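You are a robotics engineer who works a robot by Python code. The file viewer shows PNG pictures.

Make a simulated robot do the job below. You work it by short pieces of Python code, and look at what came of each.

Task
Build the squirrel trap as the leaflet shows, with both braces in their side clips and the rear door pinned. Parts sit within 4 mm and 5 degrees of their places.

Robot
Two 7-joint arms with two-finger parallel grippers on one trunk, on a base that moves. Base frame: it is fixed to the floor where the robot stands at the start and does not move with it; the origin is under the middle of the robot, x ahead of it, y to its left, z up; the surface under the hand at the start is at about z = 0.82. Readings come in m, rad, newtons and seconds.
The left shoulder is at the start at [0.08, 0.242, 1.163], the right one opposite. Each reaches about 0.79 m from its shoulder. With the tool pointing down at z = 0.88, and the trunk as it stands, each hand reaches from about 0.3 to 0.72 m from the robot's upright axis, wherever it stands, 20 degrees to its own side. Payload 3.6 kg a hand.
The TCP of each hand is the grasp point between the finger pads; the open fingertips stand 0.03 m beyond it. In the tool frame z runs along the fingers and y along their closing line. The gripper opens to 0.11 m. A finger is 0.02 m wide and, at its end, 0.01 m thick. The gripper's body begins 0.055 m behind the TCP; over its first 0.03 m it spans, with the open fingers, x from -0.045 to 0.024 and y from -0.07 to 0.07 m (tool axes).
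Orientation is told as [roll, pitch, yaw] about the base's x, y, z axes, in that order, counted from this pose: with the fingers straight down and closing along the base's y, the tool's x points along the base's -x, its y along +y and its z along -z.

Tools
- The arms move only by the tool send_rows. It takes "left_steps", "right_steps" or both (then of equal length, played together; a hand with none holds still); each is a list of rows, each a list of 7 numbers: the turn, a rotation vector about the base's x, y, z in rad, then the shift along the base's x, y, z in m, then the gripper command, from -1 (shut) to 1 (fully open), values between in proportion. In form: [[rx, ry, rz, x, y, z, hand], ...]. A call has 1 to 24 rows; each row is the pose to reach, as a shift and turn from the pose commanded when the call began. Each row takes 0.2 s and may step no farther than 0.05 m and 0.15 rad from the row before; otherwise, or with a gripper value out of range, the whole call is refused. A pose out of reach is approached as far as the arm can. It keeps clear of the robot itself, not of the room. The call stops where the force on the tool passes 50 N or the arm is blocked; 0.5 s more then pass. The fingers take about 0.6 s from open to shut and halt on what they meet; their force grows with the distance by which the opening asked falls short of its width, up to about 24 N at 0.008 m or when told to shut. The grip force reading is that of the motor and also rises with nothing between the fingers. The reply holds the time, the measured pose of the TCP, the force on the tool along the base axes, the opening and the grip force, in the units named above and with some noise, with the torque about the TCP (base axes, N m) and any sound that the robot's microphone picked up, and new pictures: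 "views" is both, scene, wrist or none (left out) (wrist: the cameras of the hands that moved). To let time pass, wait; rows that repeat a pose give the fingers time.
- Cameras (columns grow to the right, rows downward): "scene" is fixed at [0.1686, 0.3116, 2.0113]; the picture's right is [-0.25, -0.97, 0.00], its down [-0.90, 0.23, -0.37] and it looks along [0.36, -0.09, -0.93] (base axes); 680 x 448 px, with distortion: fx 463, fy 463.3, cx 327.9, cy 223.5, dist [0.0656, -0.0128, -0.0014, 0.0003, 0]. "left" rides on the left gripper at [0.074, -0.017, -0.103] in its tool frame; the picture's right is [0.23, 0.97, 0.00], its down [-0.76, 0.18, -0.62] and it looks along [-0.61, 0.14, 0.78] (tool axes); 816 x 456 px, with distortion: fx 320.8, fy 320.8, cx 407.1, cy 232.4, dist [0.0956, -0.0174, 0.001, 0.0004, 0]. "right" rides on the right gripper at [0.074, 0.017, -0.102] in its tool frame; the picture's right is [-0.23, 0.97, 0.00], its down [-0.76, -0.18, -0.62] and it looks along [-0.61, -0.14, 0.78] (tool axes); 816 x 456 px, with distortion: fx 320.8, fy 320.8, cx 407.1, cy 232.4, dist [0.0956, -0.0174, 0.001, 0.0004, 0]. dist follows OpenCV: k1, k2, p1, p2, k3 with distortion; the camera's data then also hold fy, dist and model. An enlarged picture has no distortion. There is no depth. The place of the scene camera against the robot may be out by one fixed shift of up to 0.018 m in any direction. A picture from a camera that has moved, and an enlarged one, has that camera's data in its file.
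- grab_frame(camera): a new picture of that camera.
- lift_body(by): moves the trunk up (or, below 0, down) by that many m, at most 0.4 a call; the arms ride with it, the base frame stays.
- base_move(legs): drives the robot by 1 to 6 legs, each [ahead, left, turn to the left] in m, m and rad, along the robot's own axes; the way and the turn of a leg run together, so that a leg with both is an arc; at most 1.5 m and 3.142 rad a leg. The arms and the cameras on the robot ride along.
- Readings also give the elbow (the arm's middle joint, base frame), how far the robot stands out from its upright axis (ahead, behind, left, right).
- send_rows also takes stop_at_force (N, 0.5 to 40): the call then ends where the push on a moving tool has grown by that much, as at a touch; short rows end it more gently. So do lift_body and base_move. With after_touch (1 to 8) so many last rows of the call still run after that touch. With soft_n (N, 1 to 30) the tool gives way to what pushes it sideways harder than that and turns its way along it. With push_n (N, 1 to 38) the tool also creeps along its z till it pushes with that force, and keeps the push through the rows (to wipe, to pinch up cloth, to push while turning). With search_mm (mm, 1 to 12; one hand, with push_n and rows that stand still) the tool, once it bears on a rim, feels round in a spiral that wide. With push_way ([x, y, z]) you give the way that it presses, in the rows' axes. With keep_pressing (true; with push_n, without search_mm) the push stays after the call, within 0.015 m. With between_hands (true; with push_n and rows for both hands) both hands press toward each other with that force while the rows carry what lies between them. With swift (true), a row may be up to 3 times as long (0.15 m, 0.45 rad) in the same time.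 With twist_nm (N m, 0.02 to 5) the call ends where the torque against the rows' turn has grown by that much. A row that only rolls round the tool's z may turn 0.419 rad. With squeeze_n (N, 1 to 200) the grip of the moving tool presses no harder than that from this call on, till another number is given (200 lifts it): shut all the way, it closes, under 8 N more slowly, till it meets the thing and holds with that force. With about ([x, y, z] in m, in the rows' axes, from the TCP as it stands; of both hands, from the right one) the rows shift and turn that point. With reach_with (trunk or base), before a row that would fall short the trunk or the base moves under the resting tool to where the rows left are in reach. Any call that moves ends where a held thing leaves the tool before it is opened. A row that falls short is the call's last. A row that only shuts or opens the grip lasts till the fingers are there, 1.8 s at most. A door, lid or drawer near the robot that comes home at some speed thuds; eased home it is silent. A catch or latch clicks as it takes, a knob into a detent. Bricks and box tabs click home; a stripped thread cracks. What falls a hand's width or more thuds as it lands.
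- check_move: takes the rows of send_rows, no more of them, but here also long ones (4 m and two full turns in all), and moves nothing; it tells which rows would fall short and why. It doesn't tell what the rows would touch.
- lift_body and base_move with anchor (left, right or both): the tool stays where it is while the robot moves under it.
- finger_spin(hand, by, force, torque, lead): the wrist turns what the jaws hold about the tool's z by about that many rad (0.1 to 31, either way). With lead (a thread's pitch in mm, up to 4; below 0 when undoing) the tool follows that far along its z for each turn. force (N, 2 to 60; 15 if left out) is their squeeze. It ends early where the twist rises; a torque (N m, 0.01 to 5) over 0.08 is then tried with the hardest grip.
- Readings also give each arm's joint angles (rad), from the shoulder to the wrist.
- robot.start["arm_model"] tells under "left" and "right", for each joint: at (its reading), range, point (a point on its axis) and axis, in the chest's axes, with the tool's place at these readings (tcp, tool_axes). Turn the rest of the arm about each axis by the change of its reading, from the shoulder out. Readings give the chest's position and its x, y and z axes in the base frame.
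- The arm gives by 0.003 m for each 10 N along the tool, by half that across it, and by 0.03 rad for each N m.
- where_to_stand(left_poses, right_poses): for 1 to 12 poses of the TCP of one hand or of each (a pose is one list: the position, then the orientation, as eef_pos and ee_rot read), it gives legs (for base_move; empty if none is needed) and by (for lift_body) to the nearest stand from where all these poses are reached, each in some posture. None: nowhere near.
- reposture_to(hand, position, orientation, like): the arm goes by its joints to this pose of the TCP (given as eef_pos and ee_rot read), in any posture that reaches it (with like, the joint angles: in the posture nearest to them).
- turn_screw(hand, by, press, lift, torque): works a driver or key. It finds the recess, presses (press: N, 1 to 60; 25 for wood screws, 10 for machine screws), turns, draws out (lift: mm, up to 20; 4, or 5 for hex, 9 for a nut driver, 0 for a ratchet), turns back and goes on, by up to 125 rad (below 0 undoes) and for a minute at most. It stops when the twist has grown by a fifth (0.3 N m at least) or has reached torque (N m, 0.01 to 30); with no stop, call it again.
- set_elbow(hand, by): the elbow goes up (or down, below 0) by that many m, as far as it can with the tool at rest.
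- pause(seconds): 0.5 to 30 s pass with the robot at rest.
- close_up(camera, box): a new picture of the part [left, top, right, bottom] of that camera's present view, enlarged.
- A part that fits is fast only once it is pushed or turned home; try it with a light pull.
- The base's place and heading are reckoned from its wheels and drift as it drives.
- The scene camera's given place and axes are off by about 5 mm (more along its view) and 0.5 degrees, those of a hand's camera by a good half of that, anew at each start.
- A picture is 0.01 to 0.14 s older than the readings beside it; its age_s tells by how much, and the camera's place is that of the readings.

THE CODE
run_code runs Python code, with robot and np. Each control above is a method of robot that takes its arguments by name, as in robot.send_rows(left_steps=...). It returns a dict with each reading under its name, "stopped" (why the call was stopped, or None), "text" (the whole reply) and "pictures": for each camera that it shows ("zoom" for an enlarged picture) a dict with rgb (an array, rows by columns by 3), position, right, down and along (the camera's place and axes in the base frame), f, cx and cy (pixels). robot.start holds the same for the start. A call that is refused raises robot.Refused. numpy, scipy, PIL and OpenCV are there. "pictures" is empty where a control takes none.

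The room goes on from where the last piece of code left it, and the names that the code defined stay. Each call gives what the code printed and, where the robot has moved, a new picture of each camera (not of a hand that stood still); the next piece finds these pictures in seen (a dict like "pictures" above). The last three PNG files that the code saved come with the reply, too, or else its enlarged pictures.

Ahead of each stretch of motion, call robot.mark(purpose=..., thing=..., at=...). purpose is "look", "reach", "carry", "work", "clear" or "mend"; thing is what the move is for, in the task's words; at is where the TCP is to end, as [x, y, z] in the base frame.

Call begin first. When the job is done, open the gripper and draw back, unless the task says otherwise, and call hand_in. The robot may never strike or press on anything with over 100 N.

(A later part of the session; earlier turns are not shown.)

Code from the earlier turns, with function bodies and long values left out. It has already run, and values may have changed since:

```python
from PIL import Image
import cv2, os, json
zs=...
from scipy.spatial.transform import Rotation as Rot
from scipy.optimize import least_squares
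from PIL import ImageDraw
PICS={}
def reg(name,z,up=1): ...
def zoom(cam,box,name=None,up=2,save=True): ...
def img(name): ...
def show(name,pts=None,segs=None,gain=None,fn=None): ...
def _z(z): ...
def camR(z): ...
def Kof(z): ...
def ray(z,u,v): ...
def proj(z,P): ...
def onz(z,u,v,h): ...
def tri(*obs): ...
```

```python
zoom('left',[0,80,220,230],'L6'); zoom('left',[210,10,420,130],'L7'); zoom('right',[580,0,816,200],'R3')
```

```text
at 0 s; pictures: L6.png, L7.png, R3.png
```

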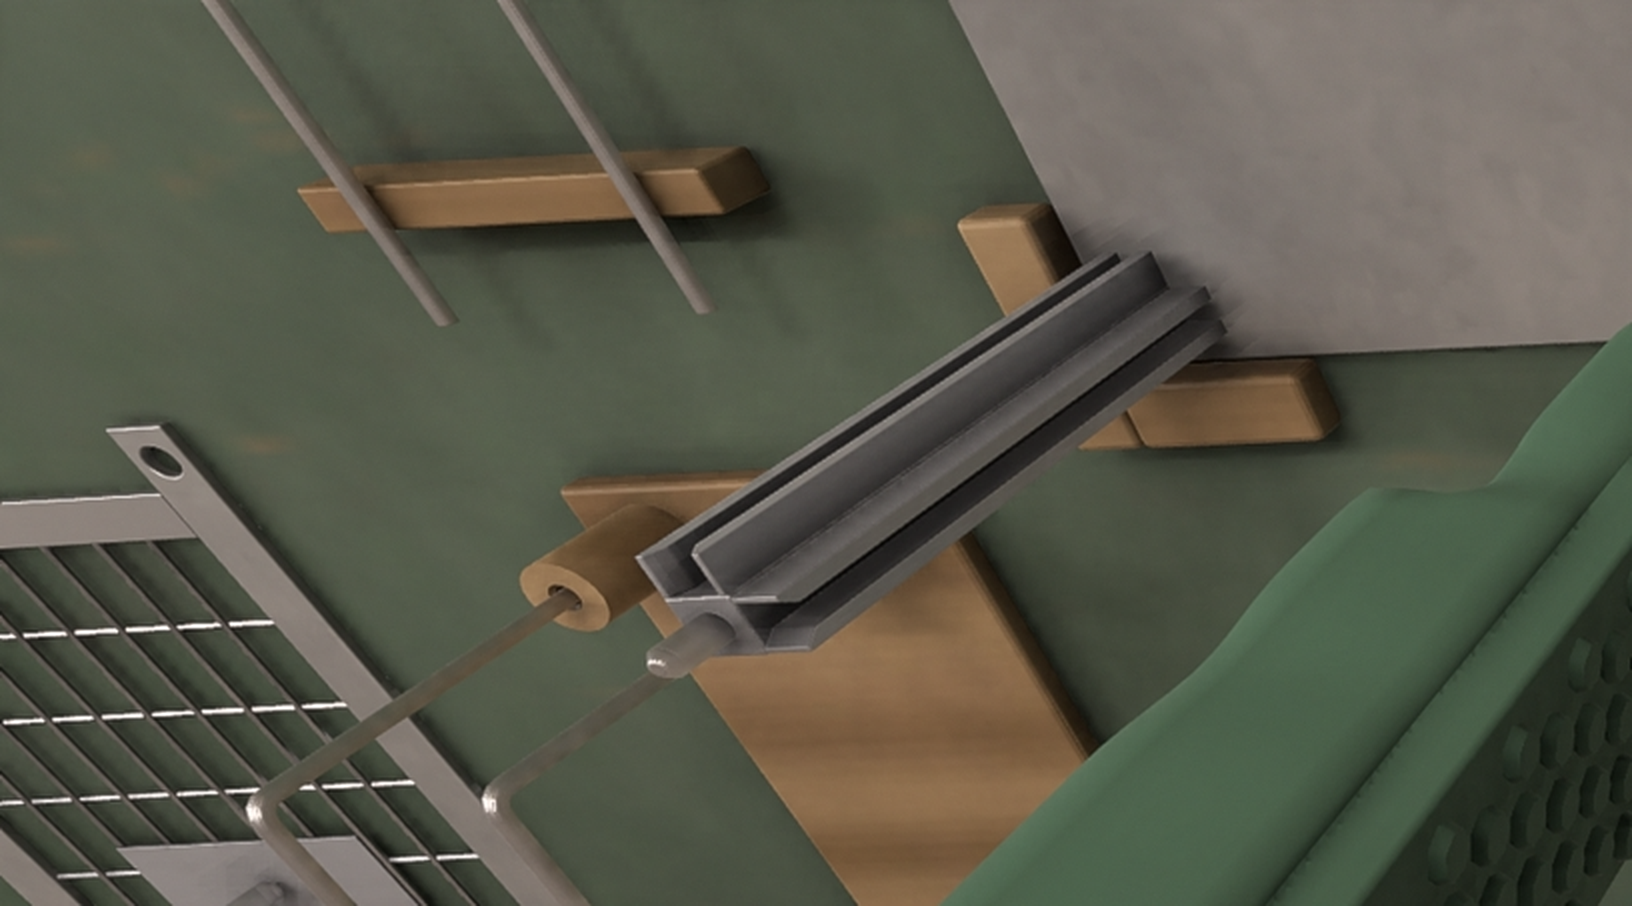

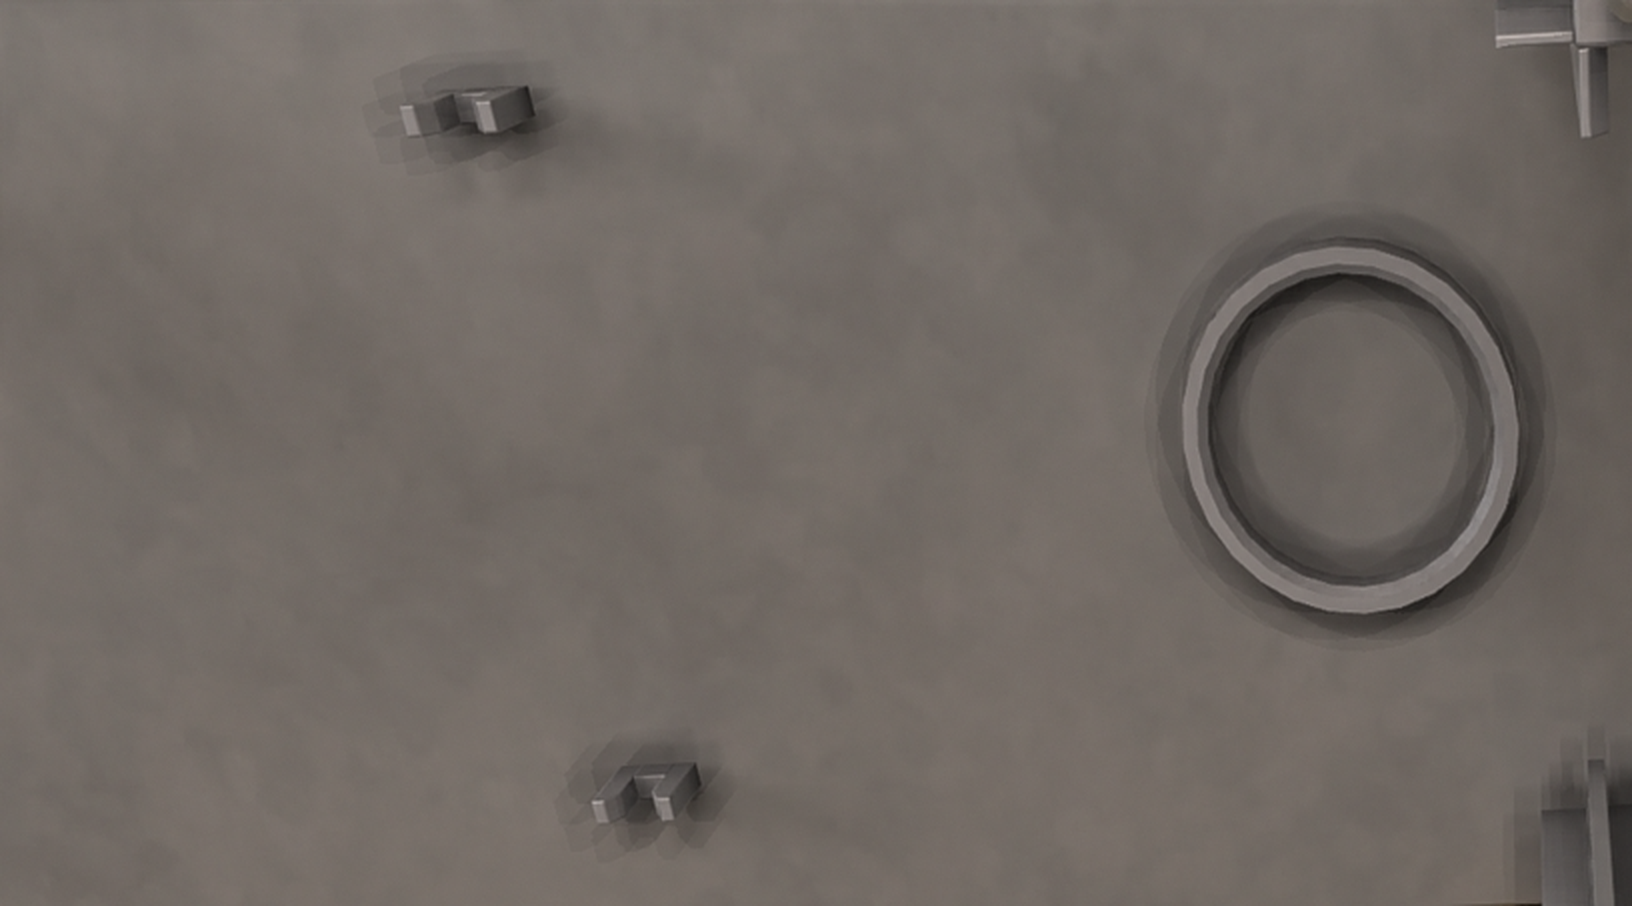

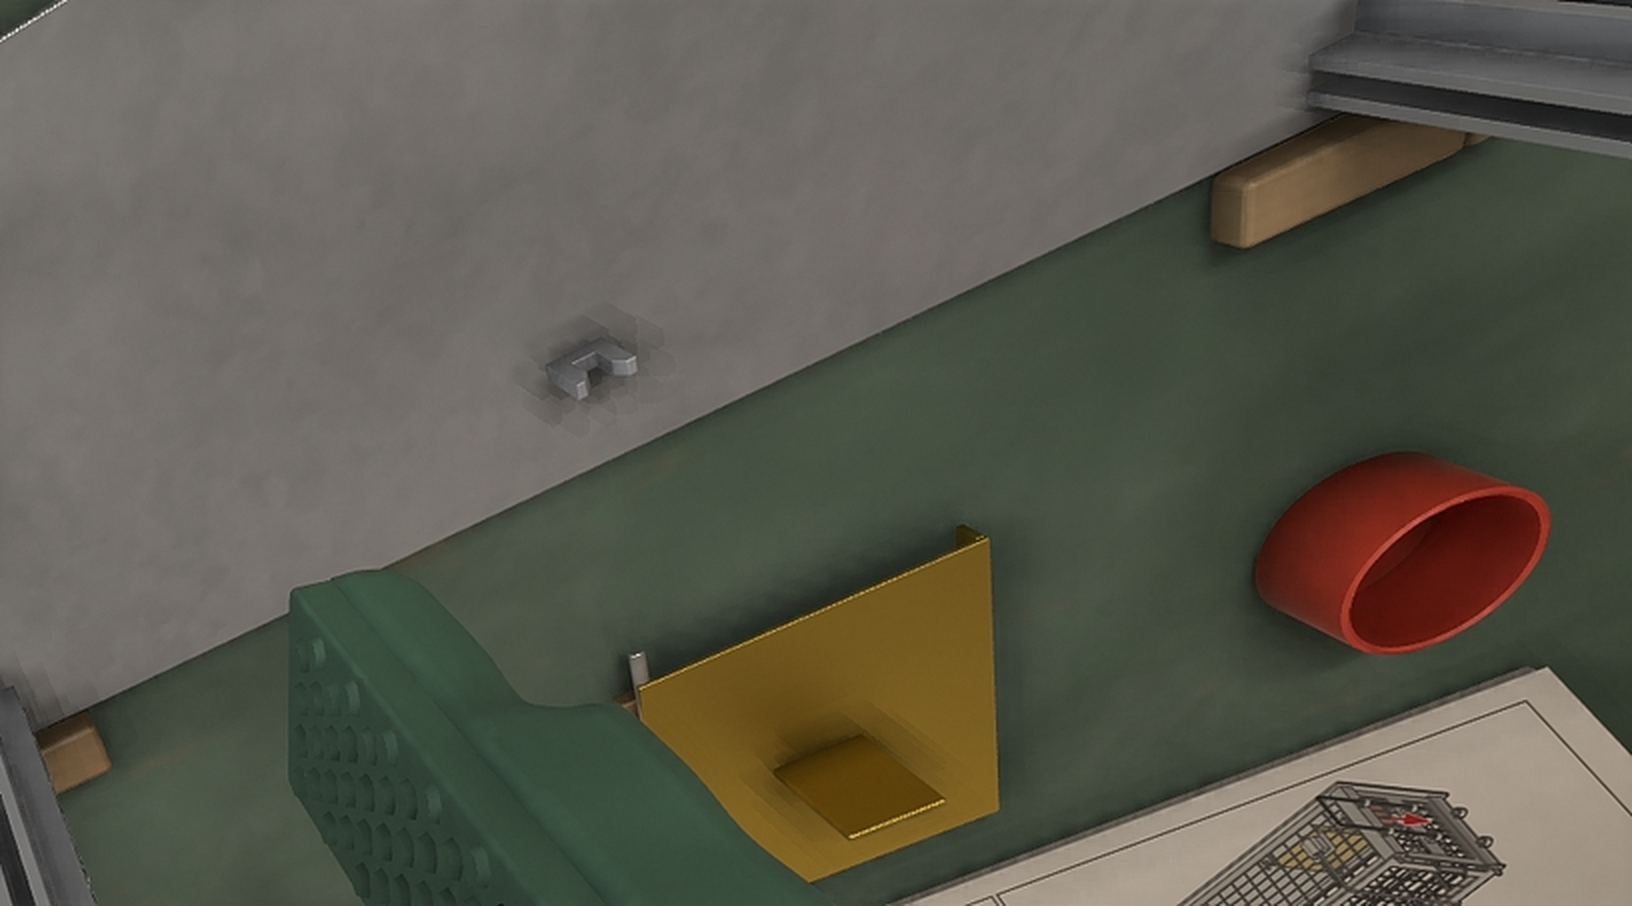

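```python
VIEW={'n':0}
for k in PICS:
    z=PICS[k]
    for c in ('scene','left','right'):
        if np.allclose(z['position'],robot.start['pictures'][c]['position'],atol=2e-3): z['cam']=c; z['view']=c+'0'
def zoom(cam,box,name=None,up=2,save=True):
    r=robot.close_up(camera=cam,box=[int(b) for b in box]); z=r['pictures']['zoom']
    if name:
        z=reg(name,z,up); z['cam']=cam; z['view']=cam+(str(VIEW['n']) if cam!='scene' else '0')
        if save: show(name)
    return z
def frame(cam,name,up=2,save=True):
    r=robot.grab_frame(camera=cam); z=reg(name,r['pictures'][cam],up); z['cam']=cam; z['view']=cam+(str(VIEW['n']) if cam!='scene' else '0')
    if save: show(name)
    return z
PAR={}; PRI={}; OBS=[]
def par(name,val,sig=1.0):
    PAR[name]=float(val); PRI[name]=(float(val),sig)
for c in ('scene','left','right'):
    for i in range(3):
        par(f'{c}_t{i}',0,0.010 if c=='scene' else 0.002); par(f'{c}_r{i}',0,0.007 if c=='scene' else 0.004)
def corr(z,P=None):
    P=P or PAR; z=_z(z); c=z['cam']; R=camR(z)
    t=np.array([P[f'{c}_t{i}'] for i in range(3)]); r=np.array([P[f'{c}_r{i}'] for i in range(3)])
    v=z['view']
    if f'{v}_vt0' in P:
        t=t+np.array([P[f'{v}_vt{i}'] for i in range(3)]); r=r+np.array([P[f'{v}_vr{i}'] for i in range(3)])
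    R2=R@cv2.Rodrigues(r)[0]
    o=dict(z); o['position']=np.array(z['position'])+R@t; o['right'],o['down'],o['along']=R2.T
    return o
def T(a,b,z,P=None):
    P=P or PAR; c,s=np.cos(P['th']),np.sin(P['th'])
    return np.array([P['cx']+a*c-b*s,P['cy']+a*s+b*c,z])
def toT(p):
    c,s=np.cos(PAR['th']),np.sin(PAR['th']); x,y=p[0]-PAR['cx'],p[1]-PAR['cy']
    return np.array([x*c+y*s,-x*s+y*c,p[2]])
def ob(pic,u,v,expr,sig=2.0):
    z=PICS[pic]; vw=z['view']
    if z['cam']!='scene' and f'{vw}_vt0' not in PAR:
        for i in range(3): par(f'{vw}_vt{i}',0,0.0004); par(f'{vw}_vr{i}',0,0.001)
    OBS.append((pic,u,v,expr,compile(expr,'e','eval'),sig))
def pt(name,*obs,sig=2.0):
    if name+'_a' not in PAR:
        p=toT(tri(*obs)[0])
        for k,x in zip('abz',p): par(f'{name}_{k}',x)
    for o in obs: ob(*o,f'({name}_a,{name}_b,{name}_z)',sig)
def getp(name): return np.array([PAR[f'{name}_{k}'] for k in 'abz'])
def solve(verbose=True):
    names=list(PAR); x0=np.array([PAR[n] for n in names]); mu=np.array([PRI[n][0] for n in names]); sg=np.array([PRI[n][1] for n in names])
    bypic={}
    for i,o in enumerate(OBS): bypic.setdefault(o[0],[]).append(i)
    UV=np.array([[o[1],o[2]] for o in OBS],float); SG=np.array([o[5] for o in OBS])[:,None]
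    def res(x):
        P=dict(zip(names,x)); out=np.zeros((len(OBS),2))
        for pic,idx in bypic.items():
            pts=np.array([T(*eval(OBS[i][4],{'np':np},P),P) for i in idx])
            out[idx]=proj(corr(pic,P),pts)
        return np.r_[((out-UV)/SG).ravel(),(x-mu)/sg]
    s=least_squares(res,x0,loss='soft_l1',f_scale=2.5,x_scale=1e-3)
    PAR.update(dict(zip(names,s.x)))
    cov=np.linalg.inv(s.jac.T@s.jac); global SD; SD=dict(zip(names,np.sqrt(np.diag(cov))))
    r=res(s.x)[:2*len(OBS)].reshape(-1,2)*SG
    print('rms px',np.sqrt((r**2).mean()))
    for o,e in zip(OBS,r):
        if np.hypot(*e)>2.5*o[5]: print('  big',o[:4],e.round(1))
def rep(*pre):
    print('; '.join(f'{n}={PAR[n]*1000:.1f}±{SD[n]*1000:.1f}' for n in PAR if any(n==p or n.startswith(p+'_') for p in pre)))
for n,v in dict(cx=.436,cy=.183,th=.27,pa=.069,pb=.169,zpeg=.985,zpost=.97,zpan=.823,hw=.008,fl=.012,qa=.083,qb=.18,fa=.05,fb=0,fw=.006,zf=.84,sl=.003,ft=.007).items(): par(n,v)
for pic,u,v,sa,sb in [('L1',526,103,-1,1),('S2',502,579,-1,1),('L2',671,820,1,1),('L4',1364,222,1,1),('R1',760,683,-1,-1),('S1',783,569,-1,-1),('R2',411,771,1,-1),('S1',479,139,1,-1),('L6',655,662,1,-1)]:
    ob(pic,u,v,f'({sa}*pa,{sb}*pb,zpeg)')
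for pic,sa,sb,L in [('L1',-1,1,[(431,196,1,-1),(610,187,1,1)]),('L2',1,1,[(598,686,-1,-1),(731,680,-1,1),(603,802,1,-1),(732,797,1,1)]),
  ('R1',-1,-1,[(654,598,-1,-1),(788,519,-1,1),(724,727,1,-1),(856,654,1,1)]),('R2',1,-1,[(333,691,-1,-1),(418,655,-1,1),(362,752,1,-1),(449,718,1,1)])]:
    for u,v,da,db in L: ob(pic,u,v,f'({sa}*pa+{da}*hw,{sb}*pb+{db}*hw,zpost)',2.5)
ob('R1',635,203,'(-pa-hw,-pb-hw,zpan)',2.5); ob('R1',798,107,'(-pa-ft,-pb+hw+fl,zpan)')
ob('L2',498,119,'(pa-ft,pb-hw-fl,zpan)'); ob('R2',298,130,'(pa-ft,-pb+hw+fl,zpan)')
for u,v,e in [(568,42,'-ft'),(594,41,'-sl'),(639,38,'+sl'),(664,37,'+ft')]: ob('L2',u,v,f'(pa-hw-fl,pb{e},zpan)')
for u,v,e in [(169,139,'-ft'),(186,133,'-sl'),(214,119,'+sl'),(231,112,'+ft')]: ob('R2',u,v,f'(pa-hw-fl,-pb{e},zpan)')
ob('R1',563,178,'(-qa,-qb,zpan)'); ob('S1',722,742,'(-qa,-qb,zpan)'); ob('S2',510,746,'(-qa,qb,zpan)')
for pic,u,v,sa,sb in [('L7',408,120,-1,-1),('L7',485,116,-1,1),('L7',600,811,1,-1),('L7',665,808,1,1),('R3',582,391,1,-1),('R3',631,365,1,1),('S2',1084,236,-1,1),('S2',1124,213,-1,-1)]:
    ob(pic,u,v,f'({sa}*fa,fb+{sb}*fw,zf)')
pt('pinR',('L6',446,322),('S1',838,120),('R0',662,750)); pt('pinL',('L6',707,311),('S1',676,212),('R0',795,685))
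pt('plNR',('L4',128,241),('R3',640,688),('R2',1384,133),('S0',430,203)); pt('plNL',('L4',738,216),('R3',990,540))
pt('plFR',('L4',262,759),('S0',338,59)); pt('plFL',('L4',811,740),('R3',999,810),('S0',189,137))
pt('tabR',('L4',348,656),('R3',850,837),('S0',330,131)); pt('tabL',('L4',509,652),('R3',944,801),('S0',288,155))
pt('axN',('L4',128,175),('R2',1379,74),('S0',434,221)); pt('axF',('L4',289,801),('S0',327,47))
pt('rh',('L6',161,461),('R0',502,888))
solve(); rep('scene','left','right'); rep(*'cx cy th pa pb zpeg zpost zpan hw fl qa qb fa fb fw zf sl ft'.split())
for n in 'pinR pinL plNR plNL plFR plFL tabR tabL axN axF rh'.split(): print(n,getp(n))
```

```text
rms px 0.950464581742798
scene_t0=-12.3±3.0; scene_r0=2.0±2.3; scene_t1=1.6±3.0; scene_r1=6.2±2.3; scene_t2=2.4±6.0; scene_r2=-1.9±2.7; left_t0=-0.0±1.8; left_r0=2.4±1.4; left_t1=-0.5±1.5; left_r1=-5.1±2.0; left_t2=-0.5±1.5; left_r2=-3.3±2.3; right_t0=-0.1±1.8; right_r0=1.5±1.4; right_t1=0.5±1.5; right_r1=0.9±2.0; right_t2=0.4±1.5; right_r2=0.7±2.3
cx=440.2±1.8; cy=184.6±1.5; th=280.3±2.7; pa=70.0±0.5; pb=170.4±1.3; zpeg=979.9±2.7; zpost=966.4±2.8; zpan=824.7±3.8; hw=5.8±0.1; fl=8.2±0.1; qa=81.8±0.7; qb=181.9±1.4; fa=51.0±0.4; fb=-0.1±0.2; fw=5.7±0.1; zf=841.9±3.6; sl=2.6±0.1; ft=5.5±0.1
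pinR [ 0.0604 -0.3217  0.8374]
pinL [ 0.0605 -0.2613  0.8372]
plNR [ 0.1489 -0.0017  0.83  ]
plNL [0.1488 0.0862 0.8303]
plFR [ 0.2415 -0.0013  0.8319]
plFL [0.2428 0.0862 0.8302]
tabR [0.1953 0.0284 0.8689]
tabL [0.1955 0.0516 0.8689]
axN [ 0.1396 -0.      0.8275]
axF [0.2512 0.0007 0.8305]
rh [ 0.0967 -0.4334  0.8217]
at 0 s; pictures: none, as the robot has not moved
```

```python
def onzT(pic,u,v,h): return toT(onz(corr(pic),u,v,h))
def triT(*obs):
    p,e=tri(*[(corr(o[0]),o[1],o[2]) for o in obs]); return toT(p),[float(x) for x in e]
def circ(obs,z0,free=True):
    def res(x):
        z=x[3] if free else z0
        return [np.hypot(*(onzT(p,u,v,z)[:2]-x[:2]))-x[2] for p,u,v in obs]+[0 if free else x[3]-z0]
    c=np.mean([onzT(p,u,v,z0) for p,u,v in obs],0)
    s=least_squares(res,[c[0],c[1],.02,z0]); return s.x,np.round(np.array(res(s.x))*1000,1)
print('cup',circ([('L4',1236,575),('L4',1536,570),('L4',1385,451),('L4',1388,698),('R3',1341,622),('R3',1378,654),('R3',1550,522),('R3',1502,485),('R3',1420,514),('R3',1480,618)],.85))
for z in (.828,.832,.836): print('ring',z,circ([('L7',1183,415),('L7',1519,430),('L7',1345,247),('L7',1360,613)],z,False), circ([('L7',1210,420),('L7',1492,430),('L7',1345,274),('L7',1358,577)],z-.003,False)[0])
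print('cup base', onzT('L4',1383,348,.82))
zoom('scene',[110,232,230,345],'S3'); zoom('scene',[125,320,245,430],'S4'); zoom('scene',[365,120,460,215],'S5')
```

```text
cup (array([0.2019, 0.177 , 0.0221, 0.8493]), array([-0.1, -0.2, -0.3,  0.2, -0.2,  0.1, -0. ,  0.2,  0.2, -0.1,  0. ]))
ring 0.828 (array([0.0013, 0.128 , 0.0273, 0.828 ]), array([ 0.,  0., -0., -0.,  0.])) [0.0009 0.1278 0.0228 0.825 ]
ring 0.832 (array([0.0004, 0.1283, 0.027 , 0.832 ]), array([ 0.,  0., -0., -0.,  0.])) [0.     0.1281 0.0226 0.829 ]
ring 0.836 (array([-0.0004,  0.1286,  0.0268,  0.836 ]), array([ 0.,  0., -0., -0.,  0.])) [-0.0008  0.1284  0.0224  0.833 ]
cup base [0.1808 0.178  0.82  ]
at 0 s; pictures: S3.png, S4.png, S5.png
```

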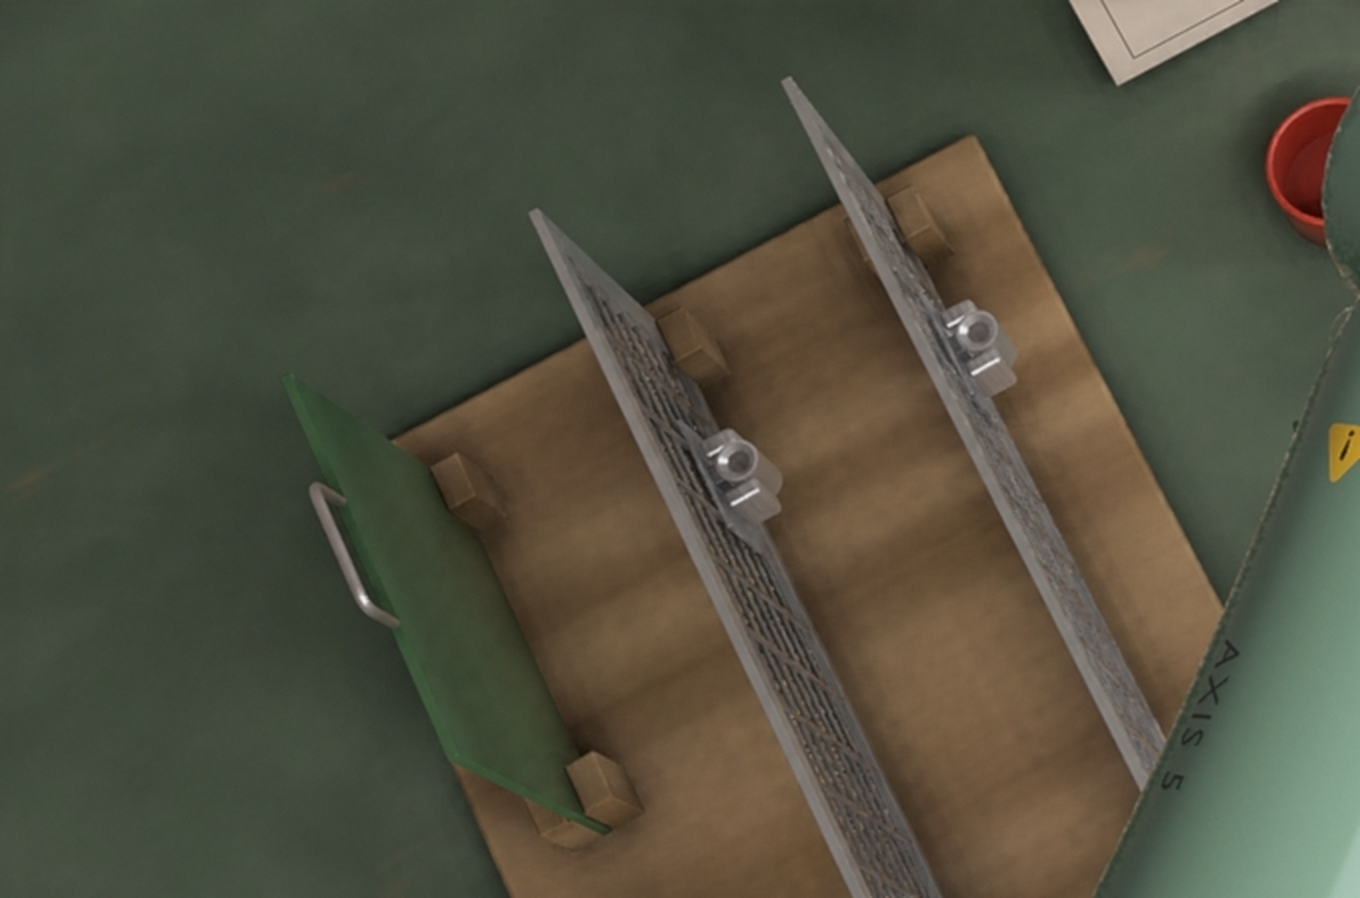

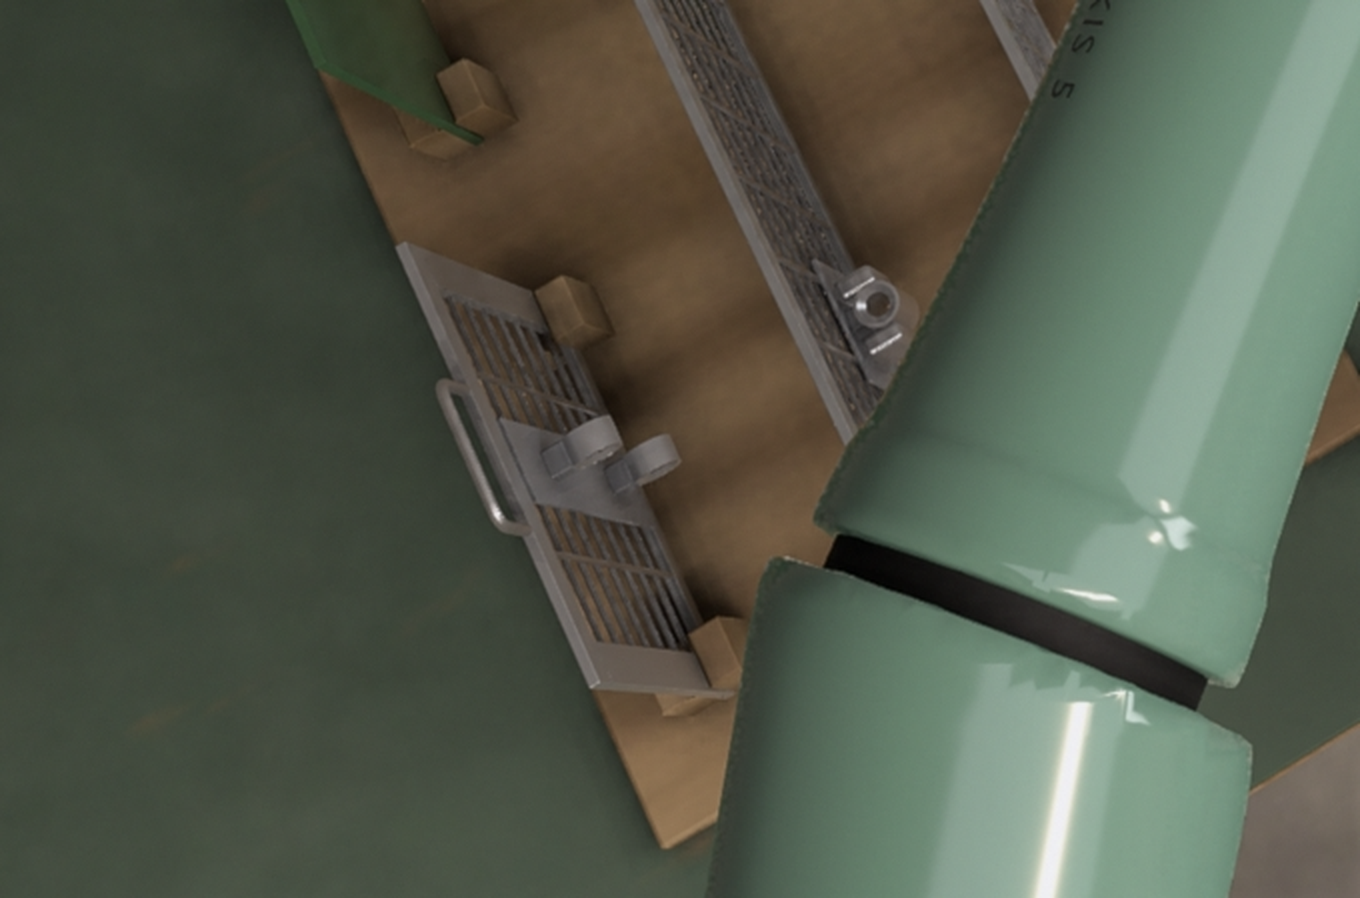

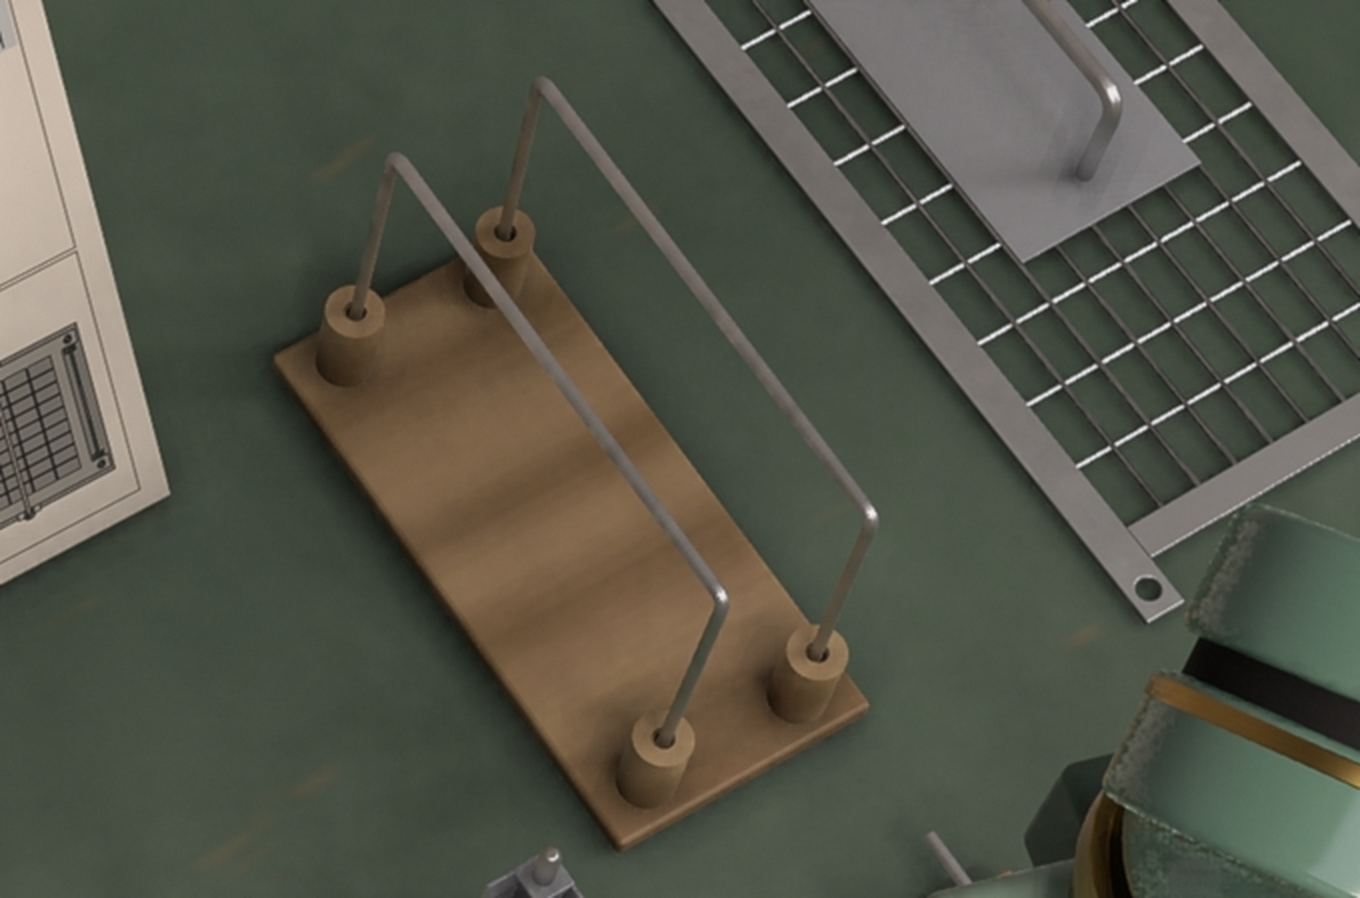

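```python
zoom('scene',[385,68,515,195],'S6')
print('p1 far top',triT(('S3',787,80),('L3',733,880)))
print('p1 near top', onzT('L3',957,16,.966))
print('p1 far clip',triT(('S3',976,329),('L3',695,662)))
print('p2 far clip',triT(('S3',736,459),('L3',873,656)))
print('p2 near clip',triT(('S4',876,303),('L5',1233,405)))
print('p1 near clip',onzT('L5',472,443,.905))
print('p2 far top',onzT('S3',535,211,.966))
print('green top near',triT(('S3',458,761),('L3',1245,622)),'far',triT(('S3',289,376),('L3',1104,855)))
print('green handle',triT(('S3',364,602),('L3',1223,750)),triT(('S3',316,488),('L3',1180,820)))
print('rear top far',triT(('S4',402,244),('L3',1326,484)),'near',triT(('S4',596,686),('L3',1596,30)))
print('rear handle',triT(('S4',497,520),('L3',1553,240)),triT(('S4',443,386),('L3',1465,376)))
print('brace L near bend',triT(('S5',721,597),('L6',490,803)),'R',triT(('S5',872,516),('L6',255,812)))
print('brace L far',onzT('S5',395,158,.925),'R far',onzT('S5',542,82,.925))
print('socket',triT(('S5',816,654),('L6',565,597),('R0',744,878)),triT(('S5',663,738),('R0',862,823)))
print('roof hole',triT(('S5',1148,588),('L6',161,461),('R0',502,888)))
print('pin U',triT(('S1',992,645),('R0',537,296)),onzT('R0',393,391,.837))
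print('eye FL',[onzT('L2',u,v,z) for u,v,z in [(768,255,.865),(805,494,.925)]])
print('leaflet corners', onzT('S5',168,495,.82), onzT('S3',1118,83,.82))
```

```text
p1 far top (array([0.2638, 0.3086, 0.9673]), [0.0, 0.0])
p1 near top [-0.0634  0.3073  0.966 ]
p1 far clip (array([0.1929, 0.2986, 0.8953]), [0.3, 0.3])
p2 far clip (array([0.1917, 0.3791, 0.8975]), [0.2, 0.2])
p2 near clip (array([0.0105, 0.3788, 0.8978]), [0.3, 0.3])
p1 near clip [0.0082 0.2957 0.905 ]
p2 far top [0.2644 0.3889 0.966 ]
green top near (array([0.1265, 0.4682, 0.9695]), [0.7, 0.7]) far (array([0.2529, 0.4687, 0.9682]), [0.1, 0.1])
green handle (array([0.173 , 0.4695, 0.9882]), [0.2, 0.2]) (array([0.209 , 0.4687, 0.9897]), [0.2, 0.2])
rear top far (array([0.0732, 0.469 , 0.9678]), [0.1, 0.1]) near (array([-0.0528,  0.4694,  0.967 ]), [0.0, 0.0])
rear handle (array([-0.0078,  0.4696,  0.9883]), [0.2, 0.2]) (array([0.0287, 0.4684, 0.9895]), [0.4, 0.4])
brace L near bend (array([ 0.1204, -0.2656,  0.9432]), [0.3, 0.3]) R (array([ 0.1202, -0.3151,  0.9431]), [0.0, 0.0])
brace L far [ 0.2894 -0.2729  0.925 ] R far [ 0.2893 -0.3234  0.925 ]
socket (array([ 0.1189, -0.3174,  0.8581]), [0.7, 0.1, 0.7]) (array([ 0.1201, -0.2645,  0.8543]), [0.2, 0.2])
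roof hole (array([ 0.0964, -0.4325,  0.8224]), [0.4, 0.0, 0.4])
pin U (array([-0.0992, -0.2627,  0.8369]), [0.0, 0.0]) [-0.0987 -0.321   0.837 ]
eye FL [array([0.0663, 0.1854, 0.865 ]), array([0.0663, 0.1854, 0.925 ])]
leaflet corners [ 0.2739 -0.1948  0.82  ] [0.2744 0.2267 0.82  ]
at 0 s; pictures: S6.png
```

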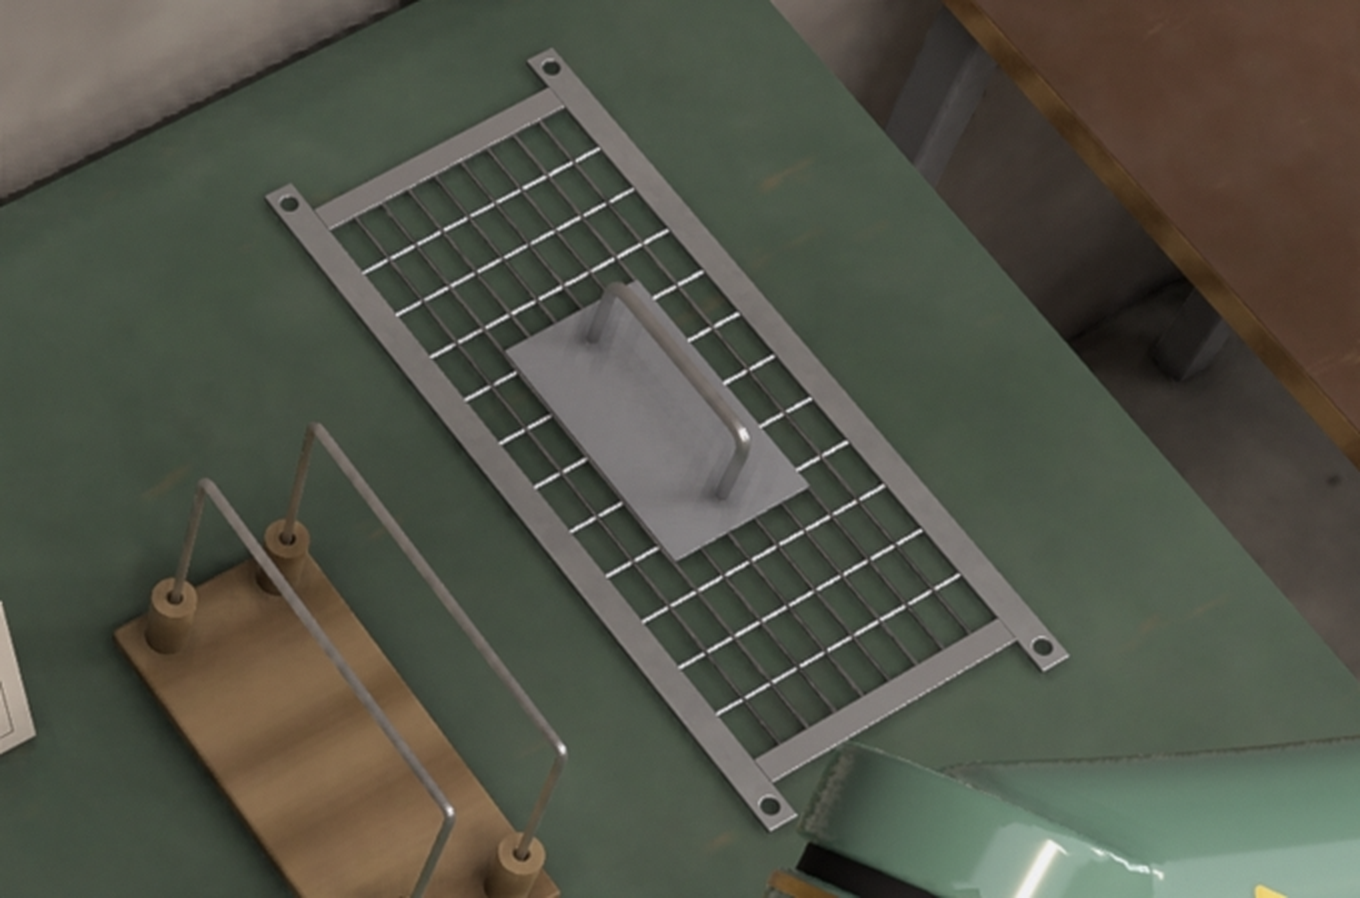

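```python
for u,v in [(770,805),(1043,647),(551,67),(289,204)]: print('hole',onzT('S6',u,v,.8225))
print('handle feet',onzT('S6',724,492,.824),onzT('S6',594,337,.824))
for z in (.855,.865,.875): print(z,onzT('S6',743,437,z),onzT('S6',614,289,z))
print('leaflet top', [ray(corr('st_scene'),2*u,2*v) for u,v in [(174,150)]])
R0=np.diag([-1.,1,-1])
def Rtool(rpy): return Rot.from_euler('xyz',rpy).as_matrix()@R0
def Ryaw(y): return Rot.from_euler('z',y).as_matrix()@R0
def rpy(R): return Rot.from_matrix(R@R0.T).as_euler('xyz')
CMD={h:(np.array(robot.start[h+'_eef_pos']),Rtool(robot.start[h+'_ee_rot'])) for h in ('left','right')}
GR={'left':1.,'right':1.}
def chk(h,poses):
    p0,Rc=CMD[h]; rows=[]
    for p,R in poses: rows.append(list(Rot.from_matrix(R@Rc.T).as_rotvec())+list(np.array(p)-p0)+[1.])
    r=robot.check_move(**{h+'_steps':rows}); return r
th=PAR['th']
r=chk('left',[(T(.2,.177,.95),Ryaw(th)),(T(.2,.177,.853),Ryaw(th))]); print(r)
```

```text
hole [ 0.0966 -0.432   0.8225]
hole [ 0.0981 -0.5721  0.8225]
hole [ 0.4391 -0.567   0.8225]
hole [ 0.4367 -0.4265  0.8225]
handle feet [ 0.2234 -0.5022  0.824 ] [ 0.3134 -0.5     0.824 ]
0.855 [ 0.229  -0.5059  0.855 ] [ 0.3146 -0.5025  0.855 ]
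0.865 [ 0.2251 -0.4997  0.865 ] [ 0.3099 -0.4964  0.865 ]
0.875 [ 0.2212 -0.4935  0.875 ] [ 0.3053 -0.4902  0.875 ]
leaflet top [(array([0.1711, 0.3236, 2.0085]), array([ 0.5451,  0.1733, -0.8203]))]
{'stopped': None, 'text': 'every row is in reach', 'every row is in reach': '', 'pictures': {}}
at 0 s; pictures: scene
```

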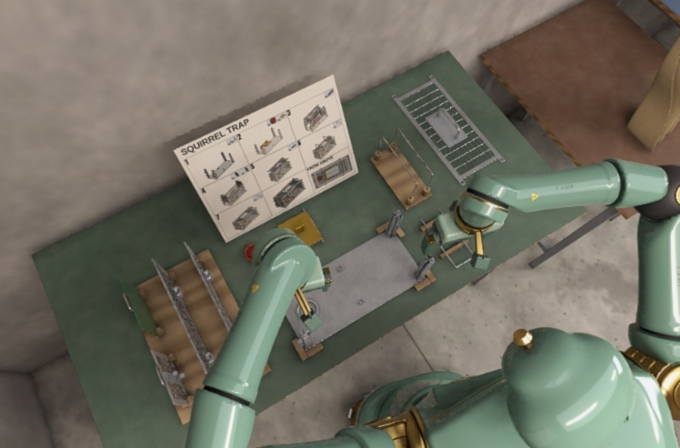

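```python
def showc(name,pts=None,segs=None,fn=None,gain=None,crop=None):
    z=corr(name); im=img(name)
    if gain: im=Image.fromarray(np.clip(np.asarray(im).astype(float)*gain,0,255).astype(np.uint8))
    d=ImageDraw.Draw(im)
    for a,b in (segs or []):
        uv=proj(z,np.linspace(a,b,12)); d.line([tuple(x) for x in uv],fill=(0,255,255),width=1)
    for p in (pts or []):
        u,v=proj(z,p); d.line([u-5,v,u+5,v],fill=(255,0,255)); d.line([u,v-5,u,v+5],fill=(255,0,255))
    if crop: im=im.crop(crop)
    im.save((fn or name)+'.png')
def boxsegs(f,lo,hi):
    import itertools
    c=list(itertools.product(*zip(lo,hi))); s=[]
    for i,a in enumerate(c):
        for b in c[i+1:]:
            if sum(x!=y for x,y in zip(a,b))==1: s.append((f(np.array(a)),f(np.array(b))))
    return s
zoom('scene',[405,170,530,290],'S7',save=False)
p,R=CMD['right']; f=lambda q:p+R@q
showc('S7',pts=[f(np.array([.074,.017,-.102])),f(np.array([0,.055,.03])),f(np.array([0,-.055,.03]))],segs=boxsegs(f,[-.045,-.07,-.085],[.024,.07,-.055]))
for h,poses in [('left',[(T(.2,.177,.87),Ryaw(th)),(T(.1,.13,1.0),Ryaw(th)),(T(0,.128,.87),Ryaw(th)),(T(0,.128,1.0),Ryaw(th)),(T(.195,.04,.95),Ryaw(th-np.pi/2)),(T(.195,.04,.87),Ryaw(th-np.pi/2)),(T(0,.04,.87),Ryaw(th-np.pi/2))]),
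 ('left',[(T(.195,.04,.95),Ryaw(th+np.pi/2)),(T(.195,.04,.87),Ryaw(th+np.pi/2)),(T(0,.04,.87),Ryaw(th+np.pi/2))]),
 ('left',[(T(.1,.308,.96),Ryaw(th)),(T(.1,.308,1.14),Ryaw(th)),(T(.07,0,1.14),Ryaw(th+np.pi/2)),(T(.07,0,.96),Ryaw(th+np.pi/2))]),
 ('left',[(T(.1,.389,.96),Ryaw(th)),(T(.1,.389,1.14),Ryaw(th)),(T(-.07,0,1.14),Ryaw(th-np.pi/2)),(T(-.07,0,.96),Ryaw(th-np.pi/2))]),
 ('left',[(T(.19,.469,.99),Ryaw(th)),(T(.19,.469,1.17),Ryaw(th)),(T(0,-.17,1.17),Ryaw(th)),(T(0,-.17,.99),Ryaw(th))]),
 ('left',[(T(.01,.469,.99),Ryaw(th)),(T(.01,.469,1.17),Ryaw(th)),(T(0,.3,1.17),Ryaw(th-np.pi/2)),(T(0,.17,1.17),Ryaw(th-np.pi)),(T(0,.17,.99),Ryaw(th-np.pi))]),
 ('right',[(T(.268,-.5,.95),Ryaw(th)),(T(.268,-.5,.87),Ryaw(th)),(T(.268,-.5,1.05),Ryaw(th)),(T(0,0,1.05),Ryaw(th+np.pi/2)),(T(0,0,1.01),Ryaw(th+np.pi/2))]),
 ('right',[(T(.268,-.5,.87),Ryaw(th)),(T(.268,-.5,1.05),Ryaw(th)),(T(0,0,1.05),Ryaw(th-np.pi/2)),(T(0,0,1.01),Ryaw(th-np.pi/2))]),
 ('right',[(T(.2,-.265,.96),Ryaw(th)),(T(.2,-.265,1.15),Ryaw(th)),(T(0,.09,1.15),Ryaw(th)),(T(0,.09,.99),Ryaw(th))]),
 ]:
    print(h,chk(h,poses)['text'])
```

```text
left left hand would fall short: row 5, 6, 7 (row 5: joint 1, 2 at its end (1 is at the shoulder); short by 0.009 m and 0.052 rad; another posture of the arm reaches the last pose; with reach_with the robot looks for a place from which the rows are in reach)
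left left hand would fall short: row 1, 2, 3 (row 1: joint 1, 2 at its end (1 is at the shoulder); short by 0.01 m and 0.052 rad; another posture of the arm reaches the last pose; with reach_with the robot looks for a place from which the rows are in reach)
left left hand would fall short: row 3, 4 (row 3: joint 2, 7 at its end (1 is at the shoulder); short by 0.017 m and 0.087 rad; another posture of the arm reaches the last pose; with reach_with the robot looks for a place from which the rows are in reach)
left every row is in reach
left left hand would fall short: row 1, 2, 3, 4 (row 1: joint 1, 5 at its end (1 is at the shoulder); short by 0.006 m and 0.0 rad; the last pose is in reach with the trunk moved by 0.05 m; with reach_with the robot looks for a place from which the rows are in reach)
left every row is in reach
right right hand would fall short: row 1, 2, 3, 4, 5 (row 1: joint 7 at its end (1 is at the shoulder); short by 0.285 m and 0.175 rad; another posture of the arm reaches the last pose; with reach_with the robot looks for a place from which the rows are in reach)
right right hand would fall short: row 1, 2, 3 (row 1: joint 7 at its end (1 is at the shoulder); short by 0.291 m and 0.14 rad; another posture of the arm reaches the last pose; with reach_with the robot looks for a place from which the rows are in reach)
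right right hand would fall short: row 1, 2, 3, 4 (row 1: joint 7 at its end (1 is at the shoulder); short by 0.128 m and 0.122 rad; no clear posture reaches the last pose from here; it does with the base 0.071 m ahead and 0.071 to the left; it does with the tool turned by [0.506, 0.14, 0.0] rad about the base axes; with reach_with the robot looks for a place from which the rows are in reach)
at 0 s; pictures: scene, S7.png
```

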